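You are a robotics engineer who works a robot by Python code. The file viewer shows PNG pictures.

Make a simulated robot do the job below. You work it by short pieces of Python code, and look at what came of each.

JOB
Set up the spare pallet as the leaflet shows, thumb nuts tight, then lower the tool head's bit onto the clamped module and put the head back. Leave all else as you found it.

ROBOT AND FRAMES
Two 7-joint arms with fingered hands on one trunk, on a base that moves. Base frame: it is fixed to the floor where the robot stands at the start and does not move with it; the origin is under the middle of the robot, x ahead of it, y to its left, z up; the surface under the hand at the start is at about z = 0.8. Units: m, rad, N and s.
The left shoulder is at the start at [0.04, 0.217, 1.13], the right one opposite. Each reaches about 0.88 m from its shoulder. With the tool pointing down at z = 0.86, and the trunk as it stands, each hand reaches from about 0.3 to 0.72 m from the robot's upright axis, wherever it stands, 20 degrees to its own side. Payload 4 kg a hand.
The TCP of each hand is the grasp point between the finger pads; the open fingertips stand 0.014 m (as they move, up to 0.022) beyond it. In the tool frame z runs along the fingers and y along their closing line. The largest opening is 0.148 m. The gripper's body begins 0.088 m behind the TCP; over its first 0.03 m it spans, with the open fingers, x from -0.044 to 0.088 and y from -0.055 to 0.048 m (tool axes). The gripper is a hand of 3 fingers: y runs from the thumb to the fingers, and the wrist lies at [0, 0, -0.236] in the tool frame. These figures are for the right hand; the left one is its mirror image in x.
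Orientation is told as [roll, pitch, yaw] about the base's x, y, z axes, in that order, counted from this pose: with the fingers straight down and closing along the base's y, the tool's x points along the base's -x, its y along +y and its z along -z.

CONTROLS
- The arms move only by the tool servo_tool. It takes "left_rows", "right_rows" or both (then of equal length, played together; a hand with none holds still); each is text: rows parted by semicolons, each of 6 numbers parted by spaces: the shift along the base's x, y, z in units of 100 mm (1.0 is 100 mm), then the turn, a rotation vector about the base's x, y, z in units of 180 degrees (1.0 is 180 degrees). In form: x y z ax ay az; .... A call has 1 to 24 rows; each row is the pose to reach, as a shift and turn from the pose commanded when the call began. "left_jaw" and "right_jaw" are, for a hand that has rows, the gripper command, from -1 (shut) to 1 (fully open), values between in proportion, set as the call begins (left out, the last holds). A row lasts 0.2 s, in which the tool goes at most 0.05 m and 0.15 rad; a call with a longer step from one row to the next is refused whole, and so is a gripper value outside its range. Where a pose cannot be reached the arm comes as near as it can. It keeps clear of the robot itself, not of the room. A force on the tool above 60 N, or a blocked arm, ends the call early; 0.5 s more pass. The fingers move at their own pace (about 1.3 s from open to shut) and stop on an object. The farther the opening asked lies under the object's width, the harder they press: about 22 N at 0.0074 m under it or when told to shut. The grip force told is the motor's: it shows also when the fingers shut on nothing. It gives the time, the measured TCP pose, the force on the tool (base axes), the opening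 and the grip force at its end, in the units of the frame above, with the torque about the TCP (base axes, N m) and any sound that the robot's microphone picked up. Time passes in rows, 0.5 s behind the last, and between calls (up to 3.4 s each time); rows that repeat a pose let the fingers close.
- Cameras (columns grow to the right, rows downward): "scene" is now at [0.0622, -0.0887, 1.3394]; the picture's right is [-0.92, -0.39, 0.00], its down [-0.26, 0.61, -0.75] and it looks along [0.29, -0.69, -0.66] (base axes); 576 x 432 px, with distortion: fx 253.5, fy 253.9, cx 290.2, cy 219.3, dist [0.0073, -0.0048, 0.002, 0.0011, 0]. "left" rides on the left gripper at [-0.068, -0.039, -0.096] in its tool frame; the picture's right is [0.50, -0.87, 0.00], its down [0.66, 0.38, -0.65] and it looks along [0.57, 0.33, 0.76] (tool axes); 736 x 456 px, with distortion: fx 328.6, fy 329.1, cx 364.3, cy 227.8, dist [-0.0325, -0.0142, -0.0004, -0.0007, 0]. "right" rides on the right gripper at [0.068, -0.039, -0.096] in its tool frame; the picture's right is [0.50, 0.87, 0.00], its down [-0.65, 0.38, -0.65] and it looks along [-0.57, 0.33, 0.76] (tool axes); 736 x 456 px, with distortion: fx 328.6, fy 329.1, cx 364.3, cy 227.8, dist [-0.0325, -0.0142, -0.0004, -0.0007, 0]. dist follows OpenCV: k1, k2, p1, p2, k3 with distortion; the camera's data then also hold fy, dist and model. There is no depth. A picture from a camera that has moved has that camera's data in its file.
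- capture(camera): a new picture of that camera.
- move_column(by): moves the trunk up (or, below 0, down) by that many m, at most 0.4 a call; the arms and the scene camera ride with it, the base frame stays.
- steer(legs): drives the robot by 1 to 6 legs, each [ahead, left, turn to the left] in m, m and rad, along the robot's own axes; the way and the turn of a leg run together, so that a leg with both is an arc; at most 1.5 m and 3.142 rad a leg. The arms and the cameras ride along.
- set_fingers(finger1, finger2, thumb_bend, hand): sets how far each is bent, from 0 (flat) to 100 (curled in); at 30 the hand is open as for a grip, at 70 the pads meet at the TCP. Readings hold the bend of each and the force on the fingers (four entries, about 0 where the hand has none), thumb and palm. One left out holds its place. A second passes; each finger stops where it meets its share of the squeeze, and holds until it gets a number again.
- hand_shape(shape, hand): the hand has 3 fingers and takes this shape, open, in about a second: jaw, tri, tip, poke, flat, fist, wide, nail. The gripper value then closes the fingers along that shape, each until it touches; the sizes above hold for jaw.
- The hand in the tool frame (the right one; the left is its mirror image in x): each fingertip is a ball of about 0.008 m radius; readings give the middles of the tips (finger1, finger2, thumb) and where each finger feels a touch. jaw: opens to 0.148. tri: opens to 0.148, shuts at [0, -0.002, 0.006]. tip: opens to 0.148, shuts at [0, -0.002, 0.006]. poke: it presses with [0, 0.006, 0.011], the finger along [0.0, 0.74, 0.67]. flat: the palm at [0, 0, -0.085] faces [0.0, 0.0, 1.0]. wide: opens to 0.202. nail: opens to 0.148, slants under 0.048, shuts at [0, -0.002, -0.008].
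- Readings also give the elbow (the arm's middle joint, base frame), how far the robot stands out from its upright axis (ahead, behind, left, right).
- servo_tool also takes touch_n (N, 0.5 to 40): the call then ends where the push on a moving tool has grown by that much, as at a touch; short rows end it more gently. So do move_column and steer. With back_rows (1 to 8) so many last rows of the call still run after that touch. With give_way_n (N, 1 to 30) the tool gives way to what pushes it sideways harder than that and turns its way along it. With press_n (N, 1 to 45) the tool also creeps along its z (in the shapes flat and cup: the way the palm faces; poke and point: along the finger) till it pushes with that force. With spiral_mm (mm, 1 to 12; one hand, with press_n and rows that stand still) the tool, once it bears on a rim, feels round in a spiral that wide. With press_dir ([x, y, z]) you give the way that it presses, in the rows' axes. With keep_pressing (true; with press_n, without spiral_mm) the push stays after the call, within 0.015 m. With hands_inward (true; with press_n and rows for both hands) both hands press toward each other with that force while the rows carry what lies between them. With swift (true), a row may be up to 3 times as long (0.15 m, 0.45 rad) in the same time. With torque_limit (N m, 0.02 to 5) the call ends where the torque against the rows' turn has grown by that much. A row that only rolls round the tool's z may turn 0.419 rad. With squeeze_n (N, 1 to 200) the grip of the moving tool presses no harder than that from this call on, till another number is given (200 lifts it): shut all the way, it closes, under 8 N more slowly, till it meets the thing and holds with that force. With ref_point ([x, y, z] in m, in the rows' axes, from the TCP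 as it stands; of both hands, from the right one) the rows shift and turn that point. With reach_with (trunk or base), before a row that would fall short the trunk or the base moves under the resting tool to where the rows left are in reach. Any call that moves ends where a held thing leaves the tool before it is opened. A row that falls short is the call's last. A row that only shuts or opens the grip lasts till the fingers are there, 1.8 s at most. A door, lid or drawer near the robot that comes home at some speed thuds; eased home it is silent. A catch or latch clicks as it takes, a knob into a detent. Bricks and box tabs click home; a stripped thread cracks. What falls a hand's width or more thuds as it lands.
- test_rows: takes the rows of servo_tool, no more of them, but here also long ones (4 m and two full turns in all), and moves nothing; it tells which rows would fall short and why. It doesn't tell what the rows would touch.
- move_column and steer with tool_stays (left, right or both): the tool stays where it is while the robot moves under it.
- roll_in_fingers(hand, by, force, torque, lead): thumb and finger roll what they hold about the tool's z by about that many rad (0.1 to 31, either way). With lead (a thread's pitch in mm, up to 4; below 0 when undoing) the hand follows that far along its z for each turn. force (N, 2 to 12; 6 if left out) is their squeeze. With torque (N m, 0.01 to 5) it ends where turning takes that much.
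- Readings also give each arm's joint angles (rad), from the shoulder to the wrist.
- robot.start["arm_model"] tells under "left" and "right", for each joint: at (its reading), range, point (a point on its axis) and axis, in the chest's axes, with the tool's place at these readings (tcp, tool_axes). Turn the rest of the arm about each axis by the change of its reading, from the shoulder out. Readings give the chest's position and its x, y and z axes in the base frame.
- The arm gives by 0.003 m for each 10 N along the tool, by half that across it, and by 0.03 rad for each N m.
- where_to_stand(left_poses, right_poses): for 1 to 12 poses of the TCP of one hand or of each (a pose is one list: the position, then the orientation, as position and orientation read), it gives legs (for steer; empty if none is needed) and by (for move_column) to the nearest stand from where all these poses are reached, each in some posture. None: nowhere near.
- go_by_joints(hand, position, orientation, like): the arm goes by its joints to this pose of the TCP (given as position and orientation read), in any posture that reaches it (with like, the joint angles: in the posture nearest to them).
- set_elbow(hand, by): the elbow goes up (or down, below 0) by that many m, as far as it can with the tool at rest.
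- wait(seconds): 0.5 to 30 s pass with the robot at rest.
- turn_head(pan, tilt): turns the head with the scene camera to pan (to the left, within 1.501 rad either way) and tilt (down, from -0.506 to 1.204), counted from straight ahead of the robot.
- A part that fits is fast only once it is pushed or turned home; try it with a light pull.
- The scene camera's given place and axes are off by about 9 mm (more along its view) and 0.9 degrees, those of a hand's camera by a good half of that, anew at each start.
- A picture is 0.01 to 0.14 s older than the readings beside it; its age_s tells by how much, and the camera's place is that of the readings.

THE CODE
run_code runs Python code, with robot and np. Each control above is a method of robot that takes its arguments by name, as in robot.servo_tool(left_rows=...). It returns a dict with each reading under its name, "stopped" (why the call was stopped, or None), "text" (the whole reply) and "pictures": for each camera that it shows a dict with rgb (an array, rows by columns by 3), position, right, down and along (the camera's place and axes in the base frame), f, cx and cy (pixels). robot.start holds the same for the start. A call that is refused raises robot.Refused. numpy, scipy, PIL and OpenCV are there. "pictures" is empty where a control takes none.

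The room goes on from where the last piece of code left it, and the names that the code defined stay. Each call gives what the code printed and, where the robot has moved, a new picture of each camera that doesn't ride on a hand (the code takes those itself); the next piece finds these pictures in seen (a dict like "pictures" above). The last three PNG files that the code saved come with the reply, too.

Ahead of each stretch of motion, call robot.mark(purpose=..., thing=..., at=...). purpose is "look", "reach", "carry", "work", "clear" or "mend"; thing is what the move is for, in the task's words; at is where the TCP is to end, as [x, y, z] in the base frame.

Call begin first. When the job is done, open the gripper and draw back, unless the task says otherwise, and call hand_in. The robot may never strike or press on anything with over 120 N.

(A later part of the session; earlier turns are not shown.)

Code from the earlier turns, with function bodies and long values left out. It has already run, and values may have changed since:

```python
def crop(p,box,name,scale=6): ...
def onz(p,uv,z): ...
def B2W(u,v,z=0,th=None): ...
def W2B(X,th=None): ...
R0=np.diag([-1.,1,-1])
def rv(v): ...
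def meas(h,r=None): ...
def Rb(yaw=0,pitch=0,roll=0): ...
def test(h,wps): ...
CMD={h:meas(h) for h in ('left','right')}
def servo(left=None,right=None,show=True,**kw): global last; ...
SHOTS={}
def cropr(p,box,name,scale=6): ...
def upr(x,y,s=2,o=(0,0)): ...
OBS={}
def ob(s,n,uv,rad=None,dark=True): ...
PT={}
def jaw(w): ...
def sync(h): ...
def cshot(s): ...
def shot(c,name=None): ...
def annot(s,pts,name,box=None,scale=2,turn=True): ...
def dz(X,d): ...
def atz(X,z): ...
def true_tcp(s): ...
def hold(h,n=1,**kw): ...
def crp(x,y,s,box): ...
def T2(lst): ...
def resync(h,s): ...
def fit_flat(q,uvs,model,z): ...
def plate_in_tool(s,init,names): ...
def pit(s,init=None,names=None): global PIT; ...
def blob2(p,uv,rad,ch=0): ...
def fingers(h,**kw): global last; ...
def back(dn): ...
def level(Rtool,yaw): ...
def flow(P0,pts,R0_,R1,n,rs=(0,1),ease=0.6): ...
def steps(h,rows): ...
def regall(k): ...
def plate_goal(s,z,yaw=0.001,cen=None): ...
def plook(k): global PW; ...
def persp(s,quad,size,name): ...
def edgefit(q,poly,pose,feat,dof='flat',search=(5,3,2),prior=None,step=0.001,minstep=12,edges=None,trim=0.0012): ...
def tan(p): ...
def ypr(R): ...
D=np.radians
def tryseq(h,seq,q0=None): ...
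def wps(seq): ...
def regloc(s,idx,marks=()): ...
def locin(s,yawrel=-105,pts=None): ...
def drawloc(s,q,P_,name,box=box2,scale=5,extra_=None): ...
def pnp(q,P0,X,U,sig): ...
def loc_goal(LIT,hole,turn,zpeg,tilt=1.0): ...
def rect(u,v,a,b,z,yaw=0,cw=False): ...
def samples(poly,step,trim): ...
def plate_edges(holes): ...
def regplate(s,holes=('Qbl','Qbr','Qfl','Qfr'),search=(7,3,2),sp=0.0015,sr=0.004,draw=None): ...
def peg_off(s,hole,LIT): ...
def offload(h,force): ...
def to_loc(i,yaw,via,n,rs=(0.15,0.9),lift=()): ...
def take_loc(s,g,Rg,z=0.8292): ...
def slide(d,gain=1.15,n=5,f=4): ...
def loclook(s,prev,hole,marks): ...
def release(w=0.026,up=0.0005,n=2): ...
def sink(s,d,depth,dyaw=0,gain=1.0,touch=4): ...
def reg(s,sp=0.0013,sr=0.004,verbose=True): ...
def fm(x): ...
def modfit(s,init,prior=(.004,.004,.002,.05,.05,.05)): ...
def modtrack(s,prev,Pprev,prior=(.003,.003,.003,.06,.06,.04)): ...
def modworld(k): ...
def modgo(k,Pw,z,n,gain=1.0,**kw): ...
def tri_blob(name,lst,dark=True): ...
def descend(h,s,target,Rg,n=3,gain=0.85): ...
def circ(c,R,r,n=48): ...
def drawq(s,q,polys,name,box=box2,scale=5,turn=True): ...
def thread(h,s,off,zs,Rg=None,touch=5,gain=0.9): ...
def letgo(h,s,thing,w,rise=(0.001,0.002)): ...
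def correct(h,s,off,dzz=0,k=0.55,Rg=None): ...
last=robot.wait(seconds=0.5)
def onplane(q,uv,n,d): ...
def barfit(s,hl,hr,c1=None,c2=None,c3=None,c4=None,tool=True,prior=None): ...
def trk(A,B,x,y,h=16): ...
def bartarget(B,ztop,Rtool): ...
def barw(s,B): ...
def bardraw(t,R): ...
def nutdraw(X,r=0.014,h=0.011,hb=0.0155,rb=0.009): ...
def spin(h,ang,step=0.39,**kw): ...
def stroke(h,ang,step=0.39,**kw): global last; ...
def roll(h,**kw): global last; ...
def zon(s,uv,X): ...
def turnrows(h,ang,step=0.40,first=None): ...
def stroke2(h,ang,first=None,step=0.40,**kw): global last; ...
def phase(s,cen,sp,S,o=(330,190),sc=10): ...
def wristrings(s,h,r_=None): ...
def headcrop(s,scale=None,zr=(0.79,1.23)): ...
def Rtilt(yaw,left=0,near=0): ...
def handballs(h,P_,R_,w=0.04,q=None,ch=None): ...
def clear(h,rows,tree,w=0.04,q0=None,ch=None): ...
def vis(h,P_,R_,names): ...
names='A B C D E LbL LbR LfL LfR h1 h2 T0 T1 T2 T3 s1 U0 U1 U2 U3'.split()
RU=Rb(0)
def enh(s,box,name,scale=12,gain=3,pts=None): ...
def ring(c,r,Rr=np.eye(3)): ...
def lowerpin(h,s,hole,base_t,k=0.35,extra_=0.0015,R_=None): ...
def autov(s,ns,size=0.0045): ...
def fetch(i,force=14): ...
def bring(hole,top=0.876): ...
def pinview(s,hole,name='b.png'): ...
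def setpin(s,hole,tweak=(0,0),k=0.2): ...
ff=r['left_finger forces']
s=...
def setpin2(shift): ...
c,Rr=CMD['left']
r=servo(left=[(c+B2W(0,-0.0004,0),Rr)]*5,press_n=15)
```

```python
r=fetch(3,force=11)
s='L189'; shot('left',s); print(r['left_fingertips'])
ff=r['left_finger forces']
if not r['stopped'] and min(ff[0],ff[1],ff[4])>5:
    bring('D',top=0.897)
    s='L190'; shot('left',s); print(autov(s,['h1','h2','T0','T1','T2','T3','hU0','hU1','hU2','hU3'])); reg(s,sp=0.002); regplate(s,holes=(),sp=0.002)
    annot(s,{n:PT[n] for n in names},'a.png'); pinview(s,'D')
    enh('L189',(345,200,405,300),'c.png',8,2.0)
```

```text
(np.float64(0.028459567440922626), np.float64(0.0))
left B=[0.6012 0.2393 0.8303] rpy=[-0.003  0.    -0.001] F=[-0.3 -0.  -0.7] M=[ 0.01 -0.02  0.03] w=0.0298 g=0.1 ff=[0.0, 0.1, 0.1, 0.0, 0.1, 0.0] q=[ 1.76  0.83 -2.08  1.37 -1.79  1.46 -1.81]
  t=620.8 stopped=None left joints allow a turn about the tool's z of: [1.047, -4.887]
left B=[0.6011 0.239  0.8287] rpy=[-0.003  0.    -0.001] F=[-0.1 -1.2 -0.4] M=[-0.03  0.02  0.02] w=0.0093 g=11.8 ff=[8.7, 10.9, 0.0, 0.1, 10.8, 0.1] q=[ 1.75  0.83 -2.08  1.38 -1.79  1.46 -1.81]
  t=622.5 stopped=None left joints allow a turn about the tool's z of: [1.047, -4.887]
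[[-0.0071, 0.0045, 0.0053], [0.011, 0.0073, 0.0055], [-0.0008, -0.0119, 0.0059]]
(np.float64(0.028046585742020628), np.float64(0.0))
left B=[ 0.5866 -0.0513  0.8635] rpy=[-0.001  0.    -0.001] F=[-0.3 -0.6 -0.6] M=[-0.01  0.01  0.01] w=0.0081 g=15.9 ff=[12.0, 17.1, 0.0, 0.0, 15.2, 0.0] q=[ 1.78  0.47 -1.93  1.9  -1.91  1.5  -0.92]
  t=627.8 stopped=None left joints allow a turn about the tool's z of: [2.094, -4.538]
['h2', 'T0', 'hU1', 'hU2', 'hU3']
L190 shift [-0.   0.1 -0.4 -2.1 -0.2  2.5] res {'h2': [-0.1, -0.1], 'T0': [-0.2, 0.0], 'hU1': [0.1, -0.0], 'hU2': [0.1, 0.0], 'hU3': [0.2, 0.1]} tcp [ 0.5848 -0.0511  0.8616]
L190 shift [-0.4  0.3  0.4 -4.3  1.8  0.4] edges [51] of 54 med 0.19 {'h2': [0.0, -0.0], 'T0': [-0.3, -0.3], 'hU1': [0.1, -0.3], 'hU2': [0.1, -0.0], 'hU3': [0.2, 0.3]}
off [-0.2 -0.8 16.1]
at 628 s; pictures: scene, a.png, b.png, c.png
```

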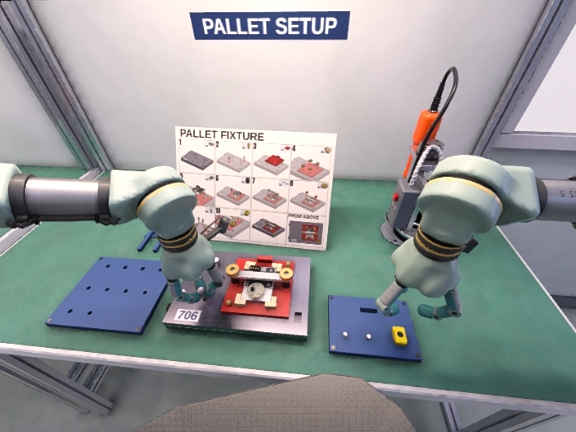

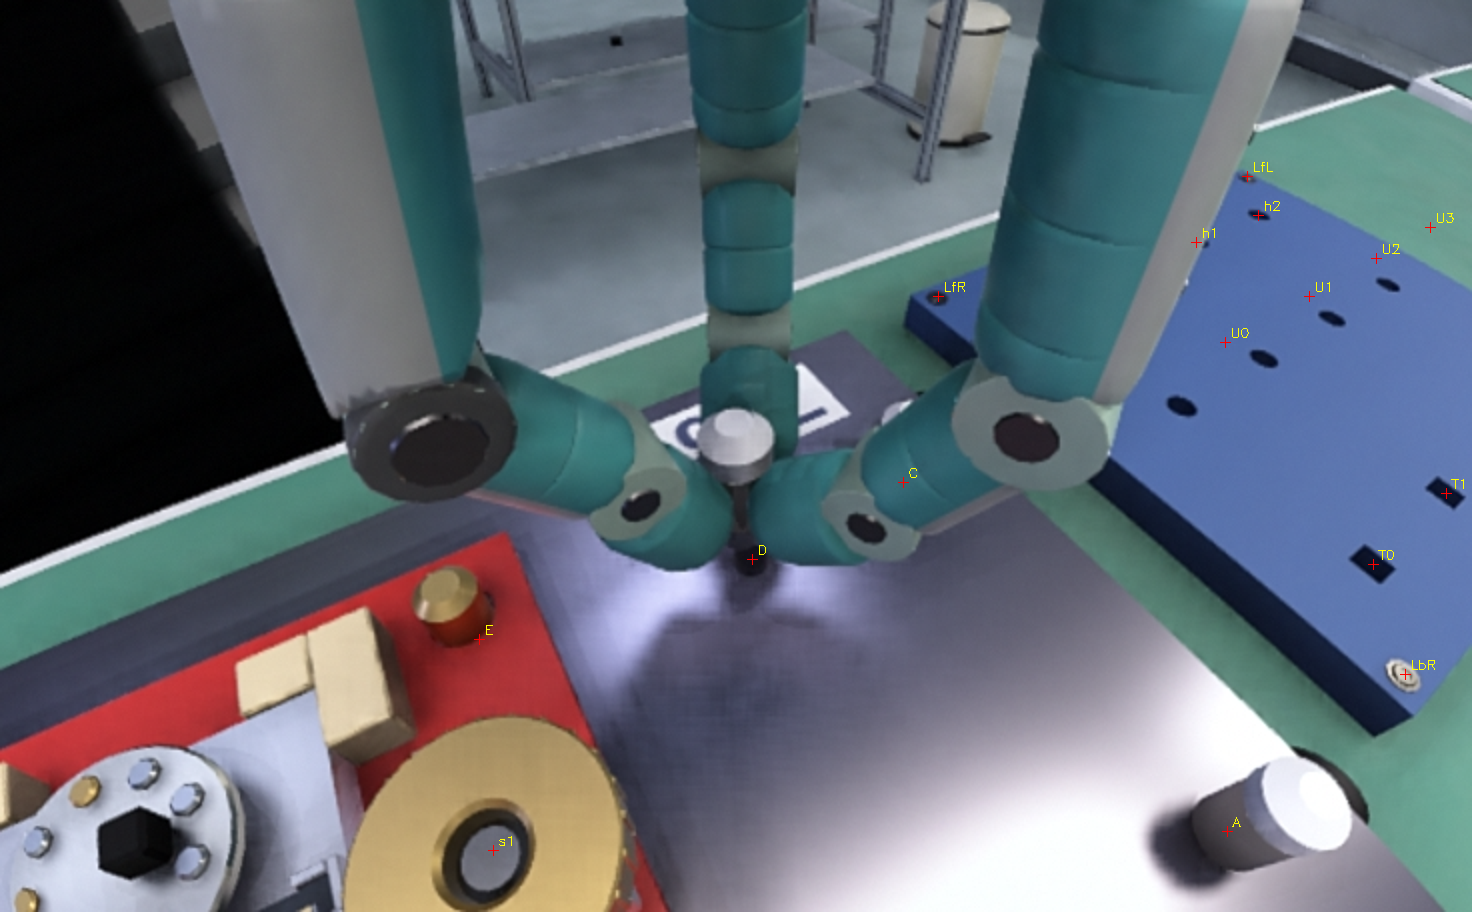

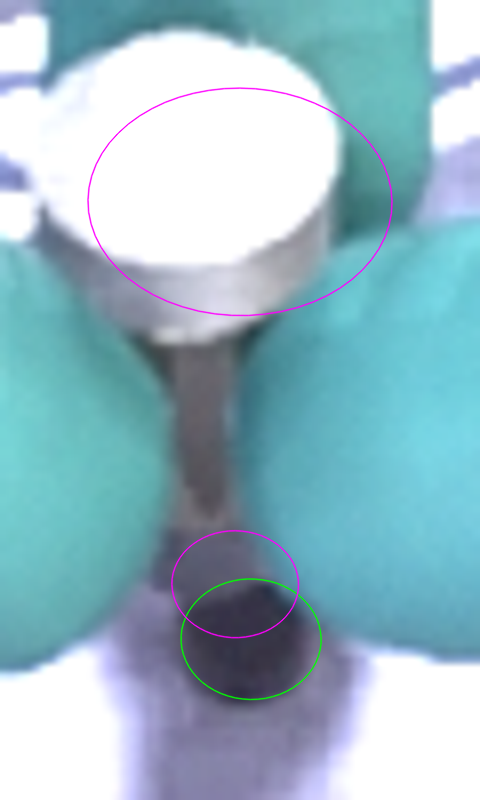

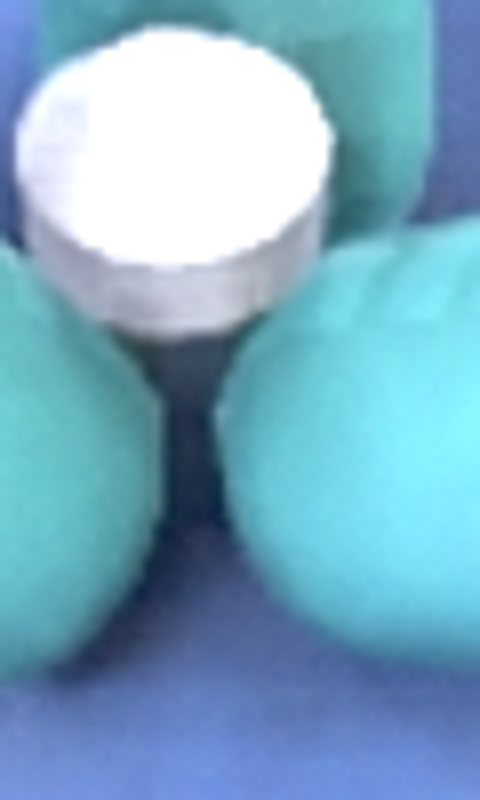

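```python
for s,i in (('L185',2),('L189',3)):
    print(autov(s,['h1','h2','T0','T1','T2','T3']+['hU%d'%j for j in range(i)])); reg(s,sp=0.002)
    a0,R0a=true_tcp(s); bt=R0a.T@(PT['hU%d'%i]-a0); print(bt)
    s2={2:'L186',3:'L190'}[i]; hole={2:'B',3:'D'}[i]; a,Ra=true_tcp(s2); print('off',np.round(W2B(a+Ra@bt-PT[hole])*1000,1))
annot('L189',{n:PT[n] for n in names},'a.png')
print(W2B(CMD['left'][0]))
```

```text
['T2', 'T3', 'hU0', 'hU1']
L185 shift [-1.2  0.1 -0.9  0.8 -0.  -1.8] res {'T2': [0.2, -0.2], 'T3': [-0.0, 0.1], 'hU0': [-0.0, 0.0], 'hU1': [-0.1, 0.0]} tcp [0.5966 0.1892 0.8304]
[-0.0008  0.0026  0.0177]
off [-0.1 -0.9 17.5]
['h2', 'T3', 'hU1', 'hU2']
L189 shift [-0.5  0.5 -0.4  0.5  0.8 -1.8] res {'h2': [0.1, 0.0], 'T3': [0.1, -0.1], 'hU1': [-0.0, 0.0], 'hU2': [-0.1, 0.1]} tcp [0.5999 0.2385 0.8279]
[ 0.0025 -0.0007  0.0152]
off [-2.5 -2.7 19.3]
[ 0.5847 -0.0503  0.8642]
at 628 s; pictures: a.png
```

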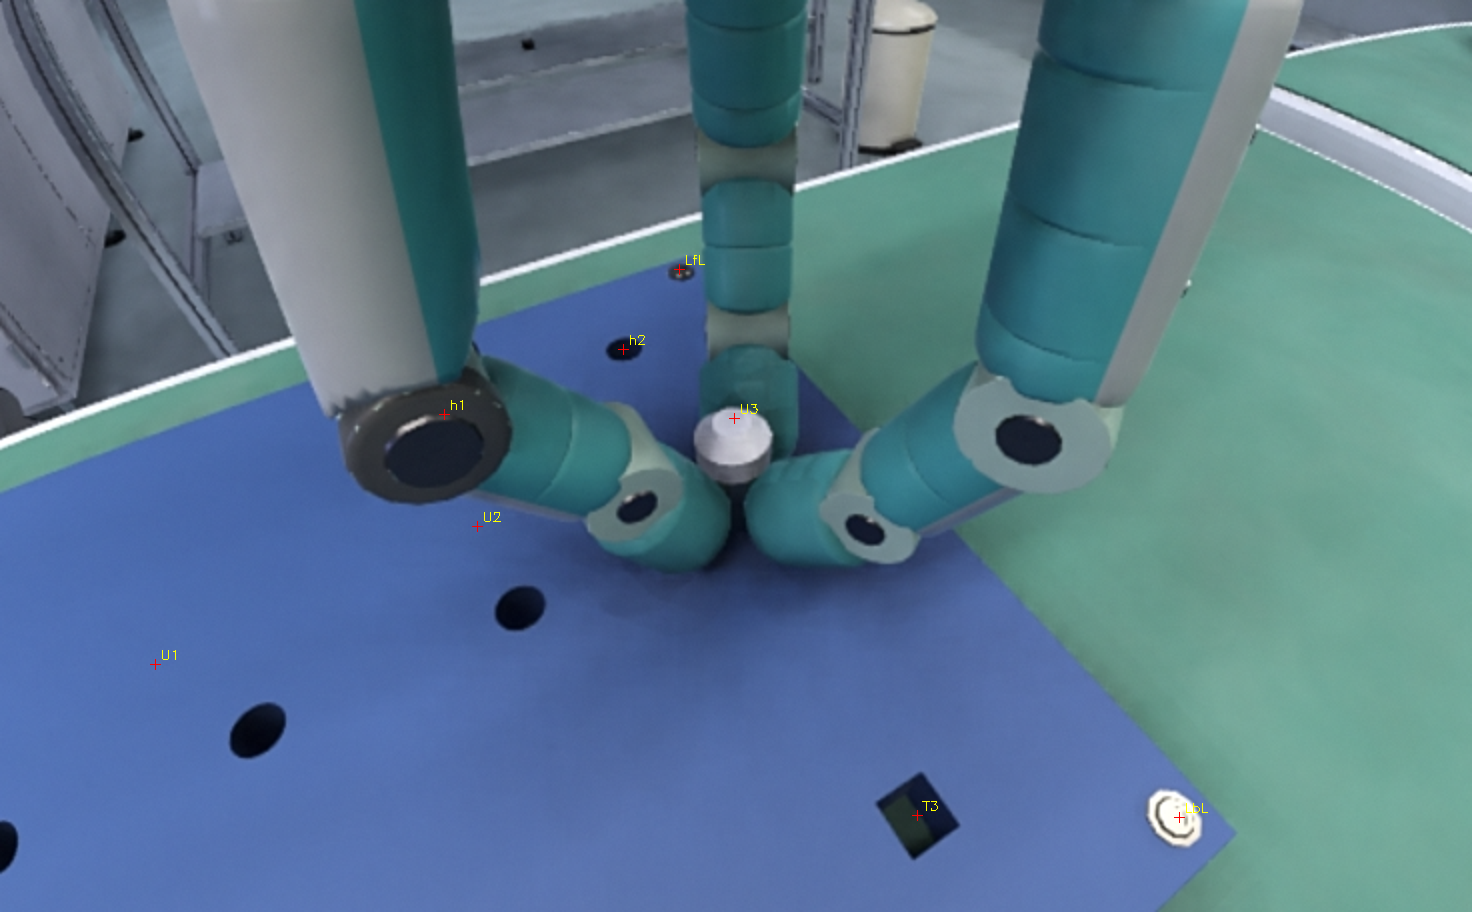

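```python
c,Rr=CMD['left']; p1=c+B2W(0.0021,0.0028,0)
r=servo(left=[(dz(p1,-d),Rr) for d in (0.002,0.006,0.011,0.016,0.021)],touch_n=5,squeeze_n=20)
shot('left','L191'); enh('L191',(345,200,405,300),'b.png',8,2.0)
```

```text
left B=[ 0.5888 -0.0463  0.8534] rpy=[-0.001  0.    -0.001] F=[-0.9 -0.4  1.6] M=[-0.02  0.04  0.  ] w=0.0081 g=19.7 ff=[15.7, 22.1, 0.0, 0.1, 20.1, 0.0] q=[ 1.76  0.47 -1.94  1.88 -1.92  1.48 -0.93]
  t=629.3 stopped=stopped in row 5 (left hand): the force on the tool changed by as much as was asked; the commanded pose now lies on the row's line, as far along as the tool got left joints allow a turn about the tool's z of: [2.094, -4.538] | stopped in row 5 (left hand): the force on the tool changed by as much as was asked; the commanded pose now lies on the row's line, as far along as the tool got
at 629 s; pictures: scene, b.png
```

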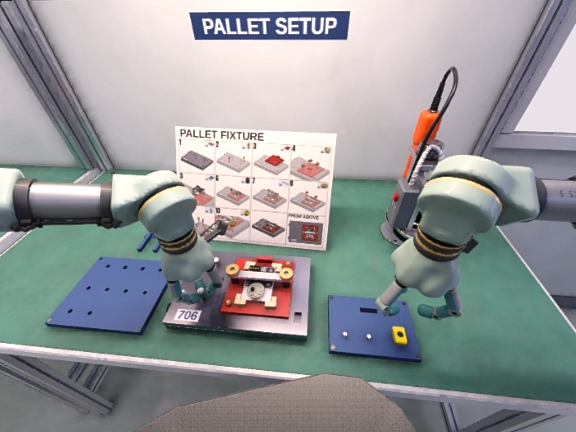

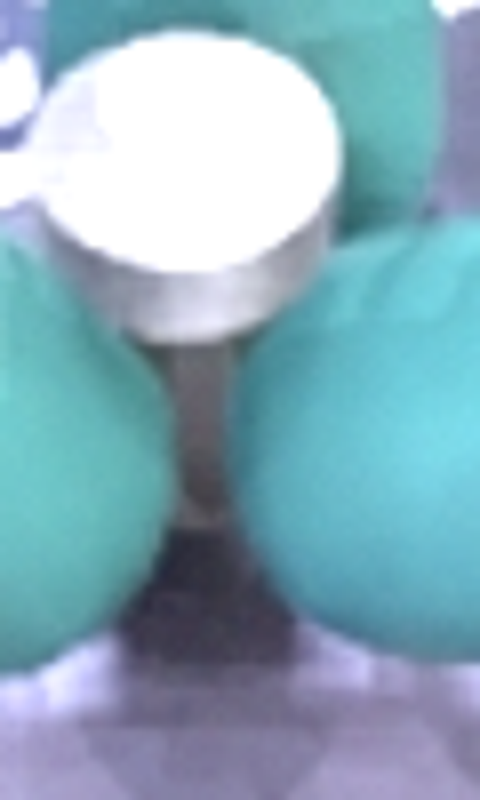

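```python
s='L191'; print(autov(s,['h1','h2','T0','T1','T2','T3','hU0','hU1','hU2','hU3'])); reg(s,sp=0.002); regplate(s,holes=(),sp=0.002)
a,Ra=true_tcp(s); print(W2B(a),'off',np.round(W2B(a+Ra@bt-PT['D'])*1000,1))
for s,hole,i,s0 in (('L187','B',2,'L185'),('L188','B',2,'L185'),('L184','C',1,'L181'),('L180','A',0,'L176')):
    autov(s,['h1','h2','T0','T1','T2','T3','hU0']+(['D'] if hole!='D' else [])+(['B','C'] if hole=='A' else [])); reg(s,sp=0.002,verbose=False); regplate(s,holes=(),sp=0.002)
    a0,R0a=true_tcp(s0); b_=R0a.T@(PT['hU%d'%i]-a0); a,Ra=true_tcp(s); print(s,'off',np.round(W2B(a+Ra@b_-PT[hole])*1000,1))
```

```text
['T0', 'hU1', 'hU2', 'hU3']
L191 shift [ 0.1 -0.9 -0.2 -1.6 -0.5  1. ] res {'T0': [-0.2, 0.0], 'hU1': [0.2, 0.0], 'hU2': [0.1, -0.0], 'hU3': [-0.1, -0.0]} tcp [ 0.5877 -0.047   0.8527]
L191 shift [-0.  -0.5  0.5 -3.6  2.7 -0.4] edges [53] of 54 med 0.22 {'T0': [-0.2, -0.4], 'hU1': [0.3, -0.2], 'hU2': [0.1, -0.0], 'hU3': [-0.1, 0.2]}
[ 0.5874 -0.0467  0.8534] off [ 0.5  1.5 10.4]
L187 shift [-0.4 -0.2 -0.6 -3.7  1.9 -1.5] edges [34] of 36 med 0.18 {'T2': [0.0, 0.0], 'T3': [0.0, 0.1], 'hU0': [0.2, -0.7], 'D': [-0.5, 0.4]}
L187 off [0.8 0.7 3.7]
L188 shift [ 0.6 -0.9 -0.1 -1.2  1.8 -2.2] edges [33] of 33 med 0.11 {'T2': [0.1, -0.0], 'T3': [0.0, 0.0], 'D': [-0.6, 0.2]}
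L188 off [ 0.9 -0.  -2.2]
L184 shift [ 0.1 -0.4 -0.6 -3.5  3.6 -1. ] edges [29] of 29 med 0.12 {'T0': [0.2, -0.2], 'T1': [0.0, 0.1], 'D': [-0.7, 0.1]}
L184 off [-0.2 -1.3 -1.5]
L180 shift [-0.3  0.5  0.5 -7.7 -0.2  0.6] edges [56] of 56 med 0.16 {'h1': [0.1, -0.2], 'T3': [-0.1, 0.1], 'hU0': [0.2, -0.8], 'B': [-0.2, 0.1], 'C': [-0.2, 0.2]}
L180 off [ 0.4  0.7 -3.2]
at 629 s; pictures: none, as the robot has not moved
```

```python
c,Rr=CMD['left']; p1=c+B2W(-0.0005,-0.0019,0)
r=servo(left=[(dz(p1,d),Rr) for d in (0.0008,-0.002,-0.006,-0.010)],touch_n=5)
shot('left','L192')
```

```text
left B=[ 0.5862 -0.0491  0.8482] rpy=[-0.001  0.002 -0.001] F=[-1.4  0.8 -1.8] M=[-0.03  0.02  0.01] w=0.0081 g=19.9 ff=[15.8, 22.9, 0.0, 0.1, 20.4, 0.0] q=[ 1.75  0.47 -1.94  1.88 -1.93  1.48 -0.92]
  t=630.9 stopped=stopped in row 4 (left hand): the force on the tool changed by as much as was asked; the commanded pose now lies on the row's line, as far along as the tool got left joints allow a turn about the tool's z of: [2.094, -4.538] | stopped in row 4 (left hand): the force on the tool changed by as much as was asked; the commanded pose now lies on the row's line, as far along as the tool got
at 631 s; pictures: scene
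```

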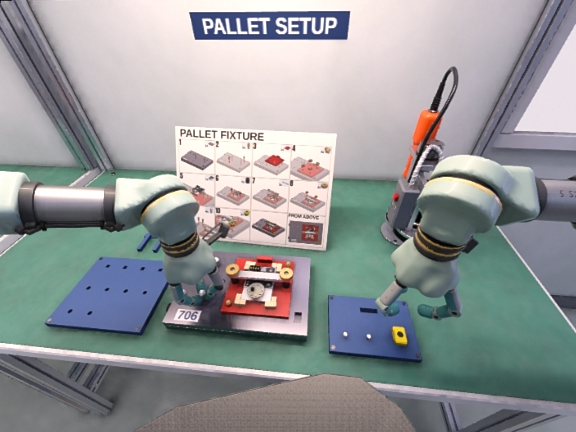

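```python
c,Rr=CMD['left']
robot.mark(purpose='work',thing='support pin',at=list(map(float,atz(c,0.843))))
r=servo(left=[(c,Rr)]*6,press_n=15)
shot('left','L193')
```

```text
left B=[ 0.588  -0.0491  0.8437] rpy=[-0.001 -0.004 -0.002] F=[-4.3  1.7 14.9] M=[0.02 0.06 0.  ] w=0.0089 g=20.2 ff=[20.2, 28.5, 0.1, 0.1, 21.7, 0.0] q=[ 1.74  0.46 -1.95  1.87 -1.94  1.47 -0.91]
  t=632.7 stopped=None left joints allow a turn about the tool's z of: [2.094, -4.538] | heard: snap
at 633 s; pictures: scene
```

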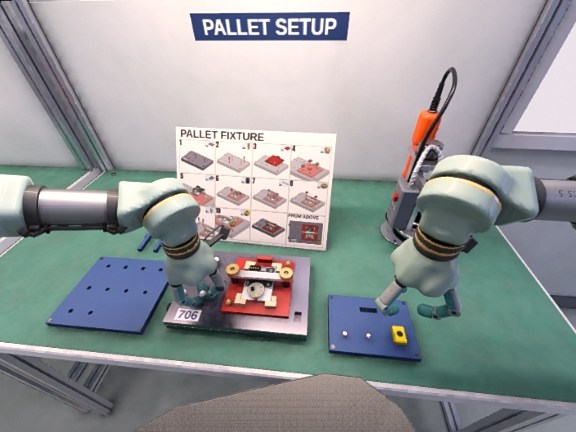

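```python
h='left'; c=meas(h)[0]; sync(h); offload(h,14)
park=B2W(0.572,0.025,0.93)
robot.mark(purpose='clear',thing='support pin',at=list(map(float,park)))
servo(left=[(dz(c,0.002),RU),(dz(c,0.004),RU)],left_jaw=jaw(0.030),show=False)
c=CMD[h][0]
rows=[(atz(c,0.858),RU),(atz(c,0.875),RU),(atz(c,0.895),Rb(D(2)))]
rows+=flow(rows[-1][0],[c+B2W(-0.004,0.02,0.918-c[2]),park],rows[-1][1],Rb(D(104)),14,ease=0.3)
print(steps(h,rows)); servo(left=rows)
s='L194'; shot('left',s)
annot(s,{n:PT[n] for n in names},'a.png')
shot('scene','S194'); crop(SHOTS['S194']['rgb'],(150,230,330,350),'b.png',7)
```

```text
(np.float64(0.020000000000000018), np.float64(0.13650204814577235))
left B=[0.571  0.0248 0.9273] rpy=[0.006 0.005 1.812] F=[ 0.2 -0.1 -0.5] M=[-0.03 -0.01 -0.02] w=0.0296 g=0.0 ff=[0.1, 0.1, 0.1, 0.0, 0.0, 0.0] q=[ 1.82  0.69 -1.78  1.91 -1.94  1.76  0.6 ]
  t=638.3 stopped=None left joints allow a turn about the tool's z of: [3.665, -2.967]
at 638 s; pictures: scene, a.png, b.png
```

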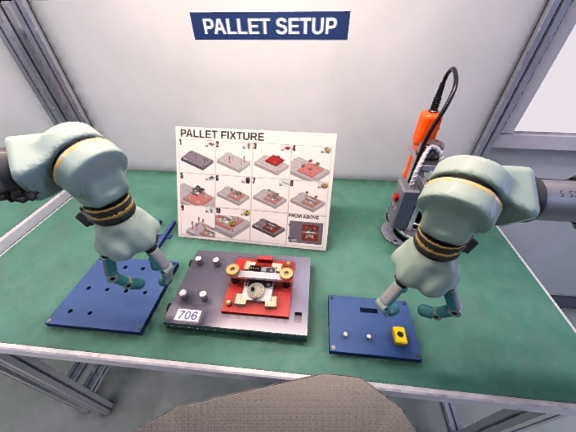

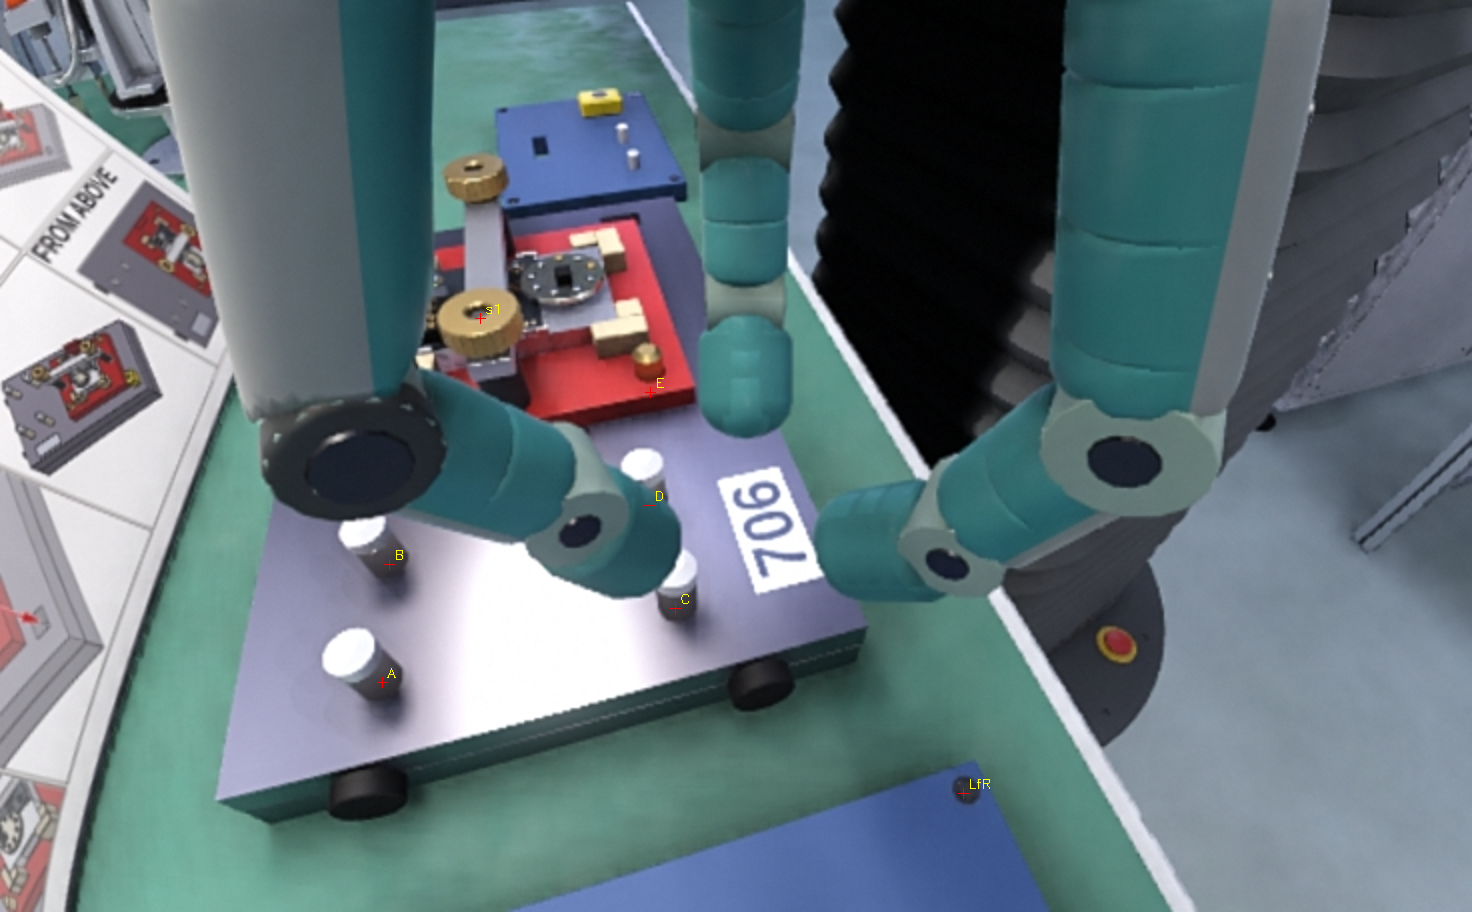

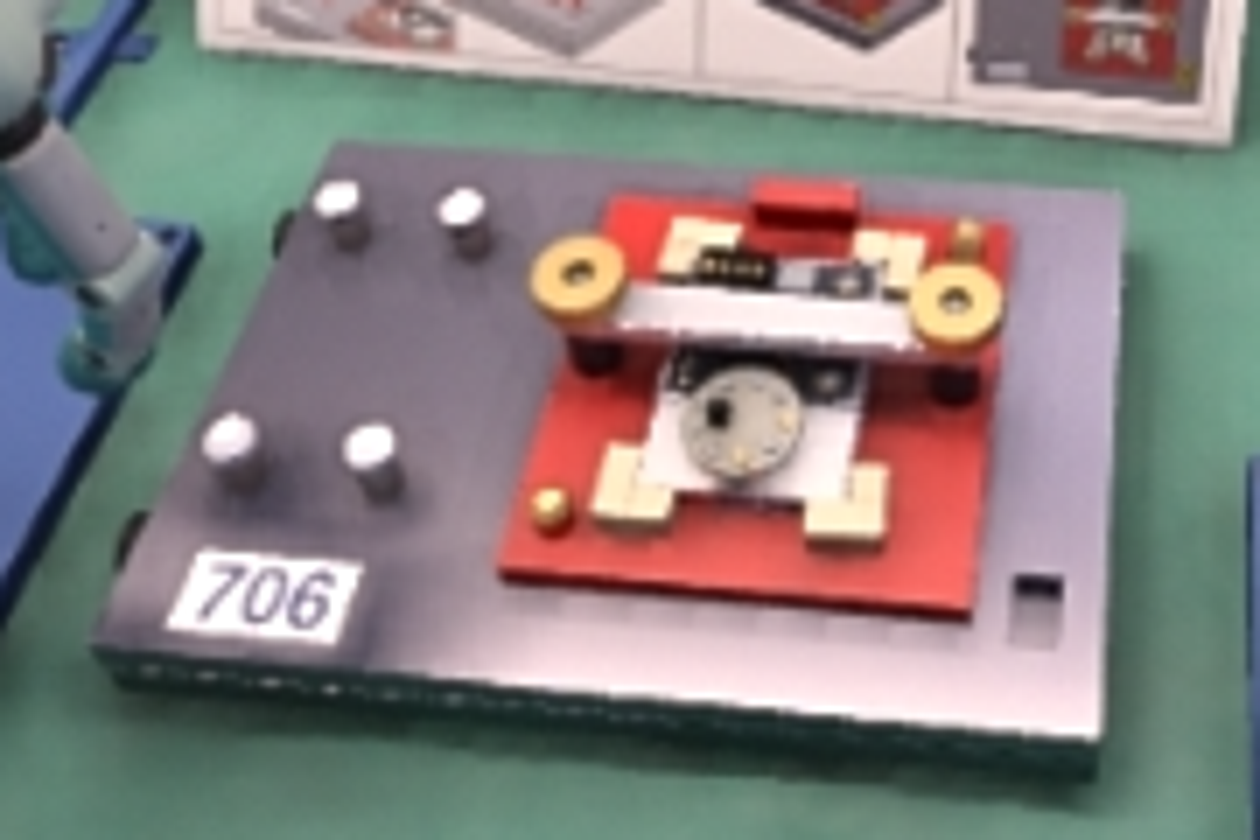

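```python
s='L194'; ob(s,'LfR',upr(966,790),11); ob(s,'RfL',upr(674,179),4); ob(s,'RbL',upr(513,201),5); reg(s,sp=0.002); regplate(s,holes=(),sp=0.002)
annot(s,{n:ring(dz(PT[n],0.0222),0.007) for n in 'ABCD'},'a.png',box=(140,200,380,380),scale=5)
s='R195'; shot('right',s); ob(s,'RfR',upr(538,714),10); ob(s,'RfL',upr(800,387),5); ob(s,'RbL',upr(1058,487)); reg(s,sp=0.002); regplate(s,holes=(),sp=0.002)
cropr(SHOTS[s],(295,295,390,385),'b.png',11)
cropr(SHOTS['L194'],(275,35,325,70),'c.png',20)
```

```text
L194 shift [ 2.6  0.7  3.8 -8.1  3.1 -4.5] res {'LfR': [0.1, -0.2], 'RfL': [0.8, 0.5], 'RbL': [-0.9, 0.2]} tcp [0.5718 0.0262 0.9316]
L194 shift [ 0.6 -0.4 -0.2  2.8 -2.5 -0.6] edges [91] of 91 med 0.18 {'LfR': [0.2, -0.3], 'RfL': [1.1, 6.2], 'RbL': [0.5, 6.1]}
R195 shift [ 0.1  0.6 -1.  -0.2  2.9 -3.8] res {'RfR': [-0.1, 0.2], 'RfL': [0.5, 0.3], 'RbL': [-0.2, -0.7]} tcp [ 0.5656 -0.4426  0.9043]
R195 shift [ 0.   0.8 -0.5 -1.9  0.4  1. ] edges [71] of 71 med 0.06 {'RfR': [0.0, 0.3], 'RfL': [0.0, -0.2], 'RbL': [-0.4, -2.0]}
at 638 s; pictures: a.png, b.png, c.png
```

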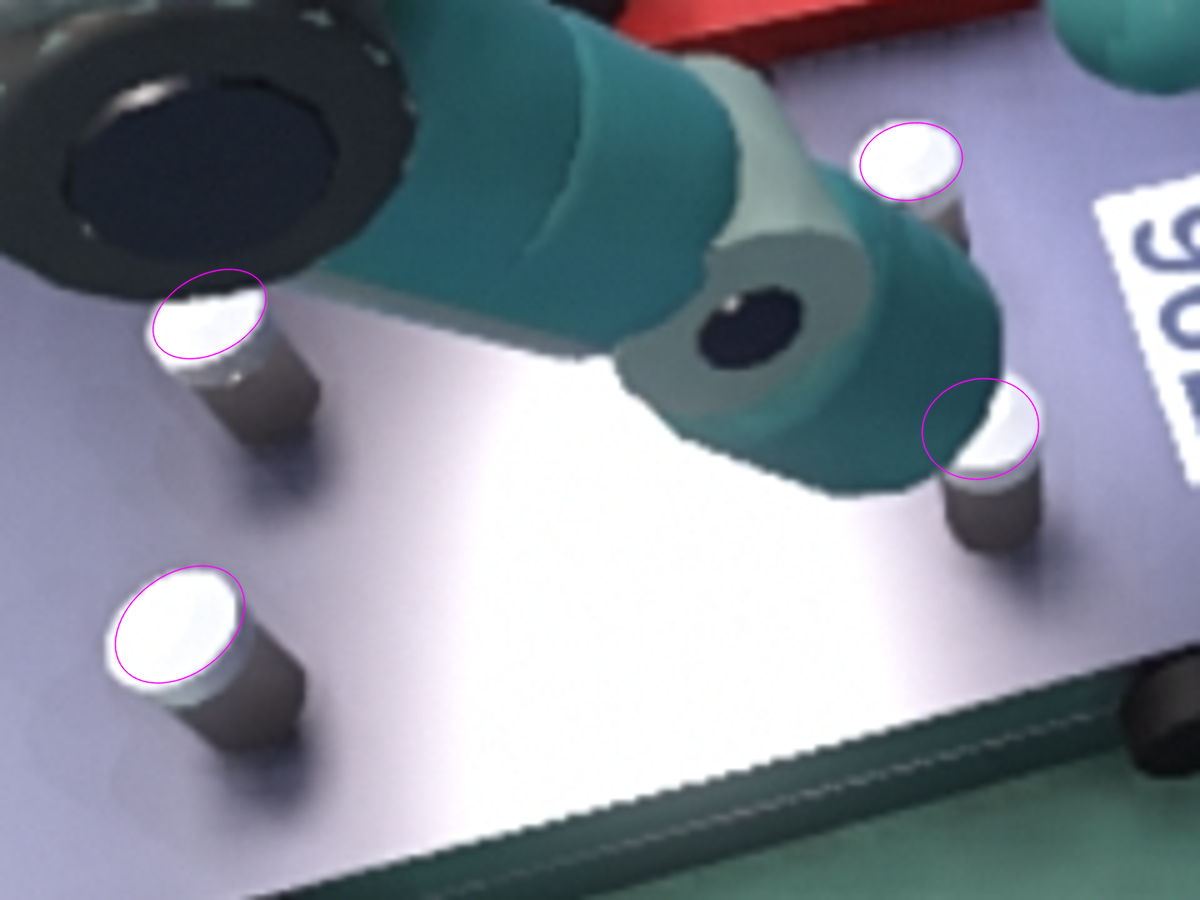

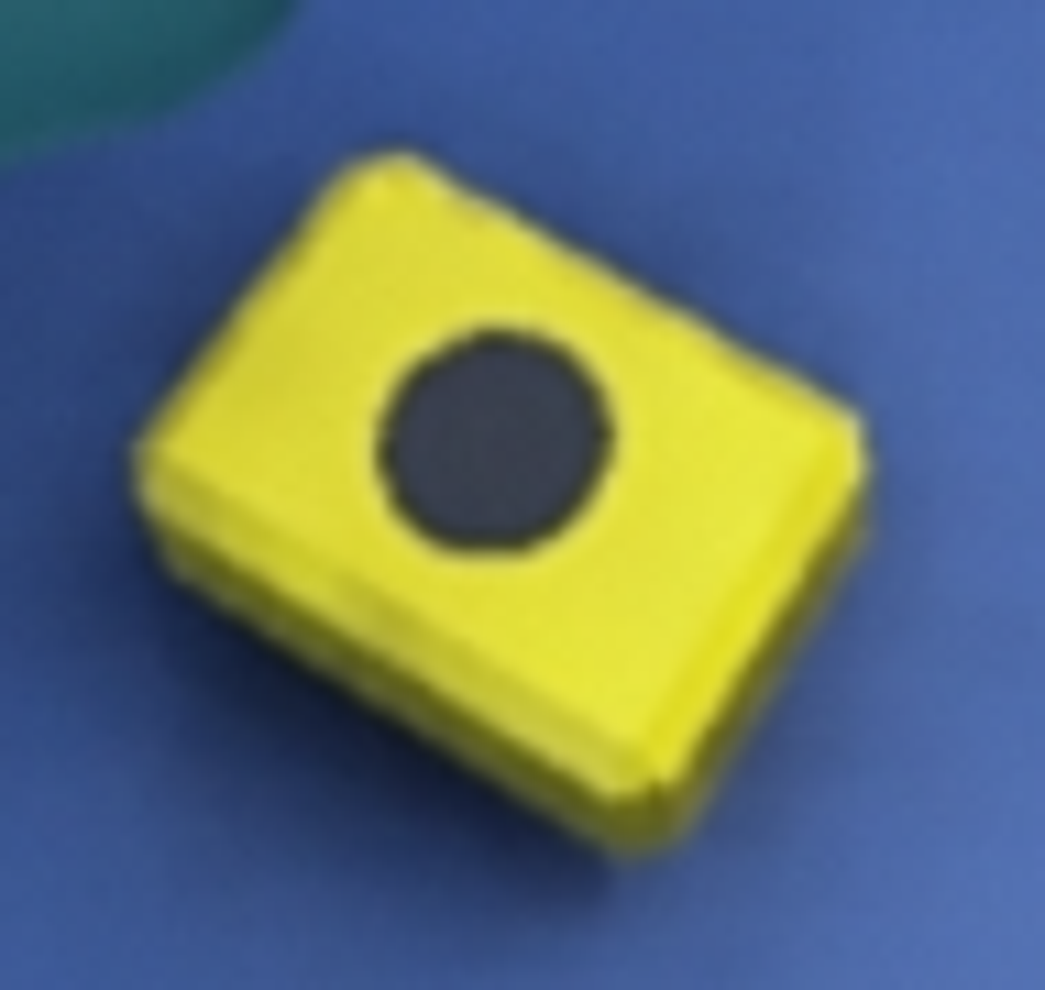

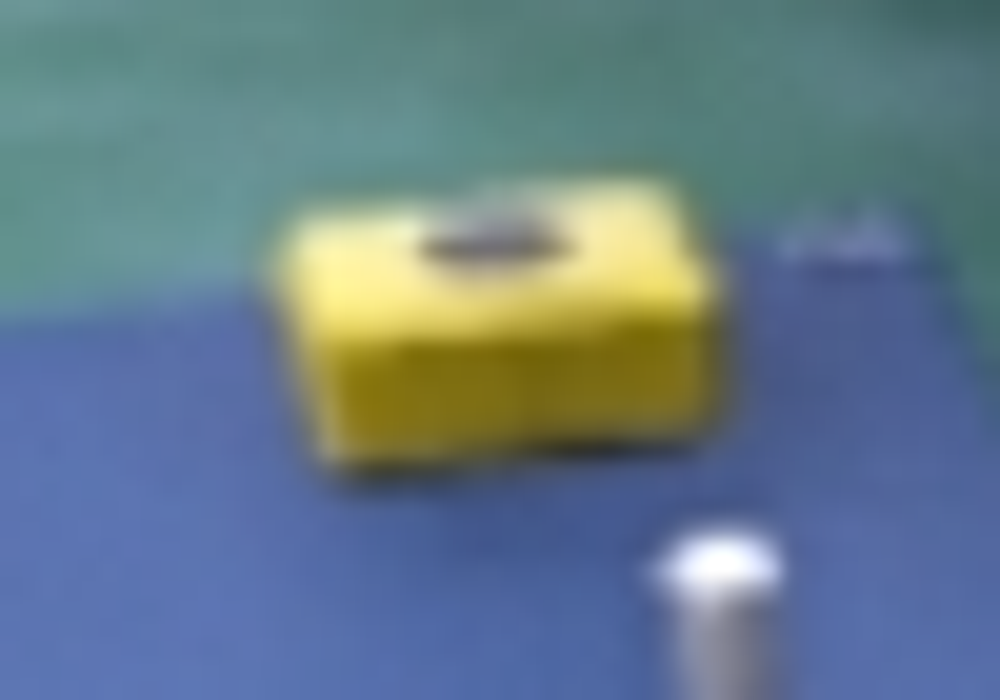

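```python
b=(295,295,390,385); q=cshot('R195')
for z in (0.827,0.828,0.829):
    print(z,[np.round(W2B(onz(q,crp(x,y,11,b),z))[:2],4).tolist() for x,y in ((495,440),(385,165),(838,425),(650,755),(165,455))])
X,e=T2([('R195',crp(495,440,11,b)),('L194',crp(497,245,20,(275,35,325,70)))]); print(W2B(X),e)
PT['TG']=onz(q,crp(495,440,11,b),0.8285)
RT=Rb(D(90))
tg=atz(PT['TG']+B2W(-0.002,0,0),0.838)
robot.mark(purpose='reach',thing='yellow tag',at=list(map(float,atz(tg,0.815))))
resync('right','R195'); c,Rr=CMD['right']
rows=flow(c,[atz(tg+0.15*(c-tg),0.868),tg],Rr,RT,4,rs=(0,0.7)); print(steps('right',rows))
servo(right=rows,right_jaw=jaw(0.045),squeeze_n=14)
s='R196'; shot('right',s); print(last['right_fingertips'])
annot(s,{n:PT[n] for n in ['RfR','RfL','RbL','RbR','TG','PK']},'a.png')
```

```text
0.827 [[0.547, -0.4518], [0.5335, -0.4424], [0.5612, -0.4423], [0.562, -0.4607], [0.5333, -0.4609]]
0.828 [[0.5473, -0.4521], [0.5339, -0.4428], [0.5614, -0.4427], [0.5622, -0.461], [0.5337, -0.4612]]
0.829 [[0.5476, -0.4524], [0.5343, -0.4431], [0.5617, -0.4431], [0.5625, -0.4612], [0.5341, -0.4614]]
[ 0.5468 -0.4519  0.8276] [array([0.5, 0.4]), array([ 0.2, -0.1])]
(np.float64(0.021855251258741014), np.float64(0.010506613981441055))
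right B=[ 0.5454 -0.4517  0.8379] rpy=[ 0.002 -0.001  1.575] F=[ 0.  -0.1 -0.6] M=[0.01 0.01 0.02] w=0.0466 g=0.0 ff=[0.1, 0.0, 0.1, 0.0, 0.0, 0.1] q=[ 1.43  1.15 -1.61  2.51 -2.32  1.83  1.07]
  t=639.6 stopped=None right joints allow a turn about the tool's z of: [2.443, -4.363]
[[0.0261, 0.0155, -0.0077], [-0.0255, 0.0159, -0.0076], [0.0, -0.0298, -0.009]]
at 640 s; pictures: scene, a.png
```

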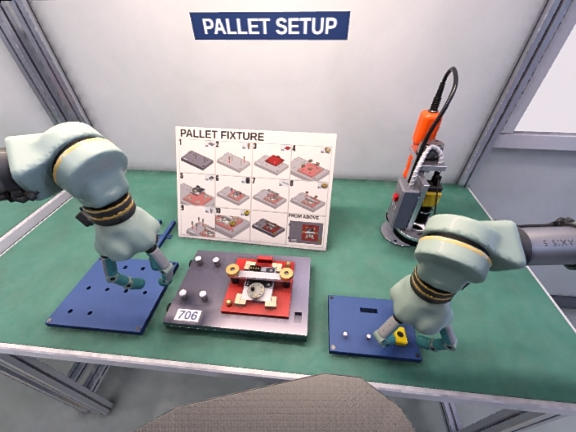

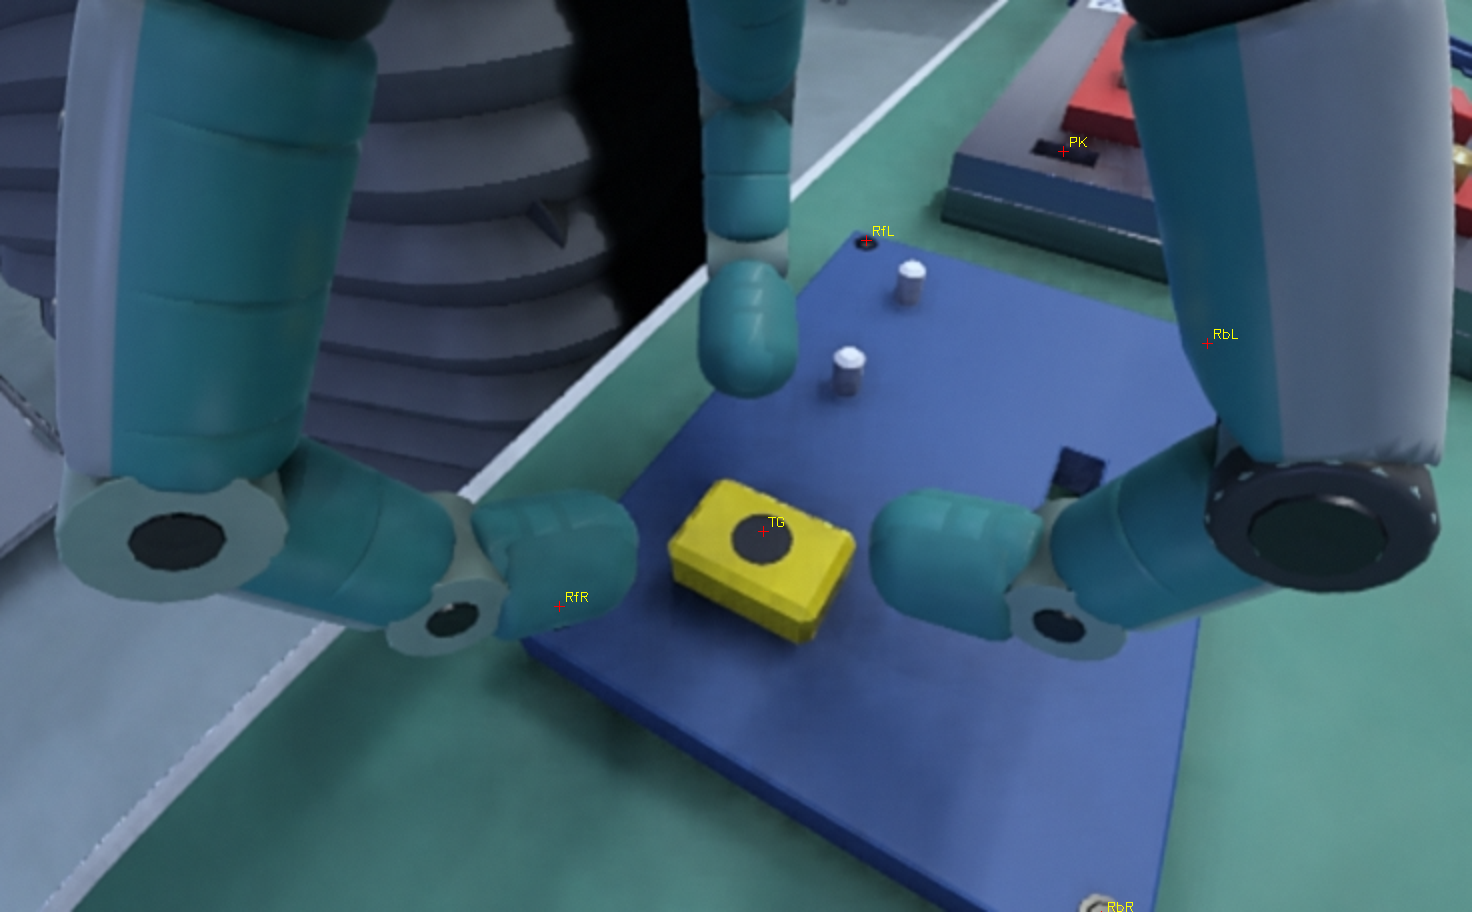

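```python
s='R196'; ob(s,'RfL',upr(866,242),7); ob(s,'PK',upr(1065,153)); ob(s,'TG',upr(762,539),20); reg(s,sp=0.002); regplate(s,holes=(),sp=0.002)
a,Ra=true_tcp(s); print(W2B(a),ypr(Ra@R0),W2B(PT['TG']))
for xy in ((849,357),(912,270)): print(np.round(W2B(onz(cshot(s),upr(*xy),0.825)),4))
for z in (0.8275,0.8285,0.8295): print(z,np.round(W2B(onz(cshot(s),OBS[(s,'TG')],z)),4))
print(test('right',[(B2W(0.544,-0.452,0.825),RT),(B2W(0.541,-0.452,0.815),RT),(B2W(0.541,-0.452,0.835),RT),(B2W(0.541,-0.452,0.85),RT),(B2W(0.549,-0.35,0.86),RT),(B2W(0.555,-0.254,0.848),RT),(B2W(0.555,-0.254,0.829),RT)])[:500])
```

```text
R196 shift [ 0.2  2.  -0.2 -0.5  0.1  1.1] res {'RfL': [-0.2, -0.0], 'PK': [0.2, 0.0], 'TG': [0.0, 0.0]} tcp [ 0.5451 -0.4509  0.8375]
R196 shift [ 0.2  1.9 -0.  -0.6 -1.7 -0.3] edges [53] of 54 med 0.15 {'RfL': [0.1, -0.1], 'PK': [0.8, -0.2], 'TG': [-0.1, 0.0]}
[ 0.5451 -0.451   0.8377] [-0.0014  0.0024  1.5752] [ 0.5474 -0.4522  0.8285]
[ 0.5391 -0.3919  0.825 ]
[ 0.5392 -0.3476  0.825 ]
0.8275 [ 0.5471 -0.4517  0.8275]
0.8285 [ 0.5474 -0.4523  0.8285]
0.8295 [ 0.5477 -0.4529  0.8295]
every row is in reach
right fingertips at the last pose, as now bent (base frame): [[0.382, -0.473, 0.837], [0.402, -0.425, 0.837], [0.434, -0.467, 0.838]]
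at 640 s; pictures: scene
```

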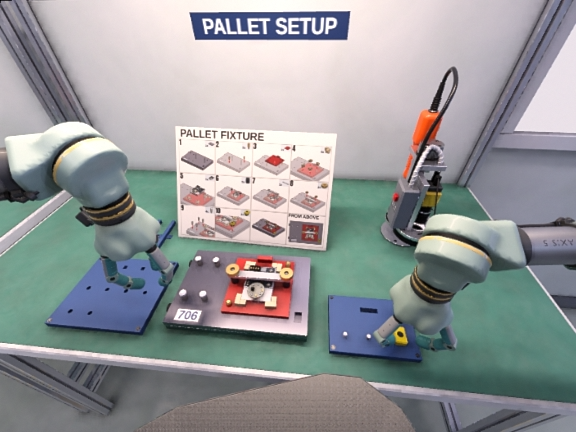

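```python
resync('right','R196'); c,Rr=CMD['right']
rows=[(B2W(0.5452,-0.4520,0.830),RT),(B2W(0.5448,-0.4522,0.823),RT),(B2W(0.5435,-0.4522,0.818),RT),(B2W(0.542,-0.4522,0.8152),RT)]
r=servo(right=rows,touch_n=4)
s='R197'; shot('right',s)
if not r['stopped']:
    r=hold('right',2,right_jaw=-1,squeeze_n=14); print(r['right_fingertips'])
    s='R198'; shot('right',s)
annot(s,{n:PT[n] for n in ['RfR','RfL','RbL','RbR','TG','PK']},'a.png')
```

```text
right B=[ 0.5404 -0.4548  0.8171] rpy=[0.002 0.    1.566] F=[-0.1  0.1 -0.1] M=[ 0.01  0.   -0.01] w=0.0466 g=0.0 ff=[0.1, 0.0, 0.0, 0.0, 0.2, 0.0] q=[ 1.37  1.15 -1.64  2.5  -2.38  1.79  1.1 ]
  t=641.0 stopped=None right joints allow a turn about the tool's z of: [2.443, -4.363]
right B=[ 0.5406 -0.4546  0.817 ] rpy=[0.001 0.    1.565] F=[ 1.8 -0.3  0.5] M=[-0.03 -0.   -0.03] w=0.0291 g=9.8 ff=[9.3, 9.2, 0.1, 0.0, 11.7, 0.1] q=[ 1.37  1.15 -1.64  2.5  -2.38  1.8   1.1 ]
  t=642.7 stopped=None right joints allow a turn about the tool's z of: [2.443, -4.363]
[[0.0148, 0.0083, -0.0083], [-0.0183, 0.0114, -0.0079], [0.0002, -0.0271, -0.0077]]
at 643 s; pictures: scene, a.png
```

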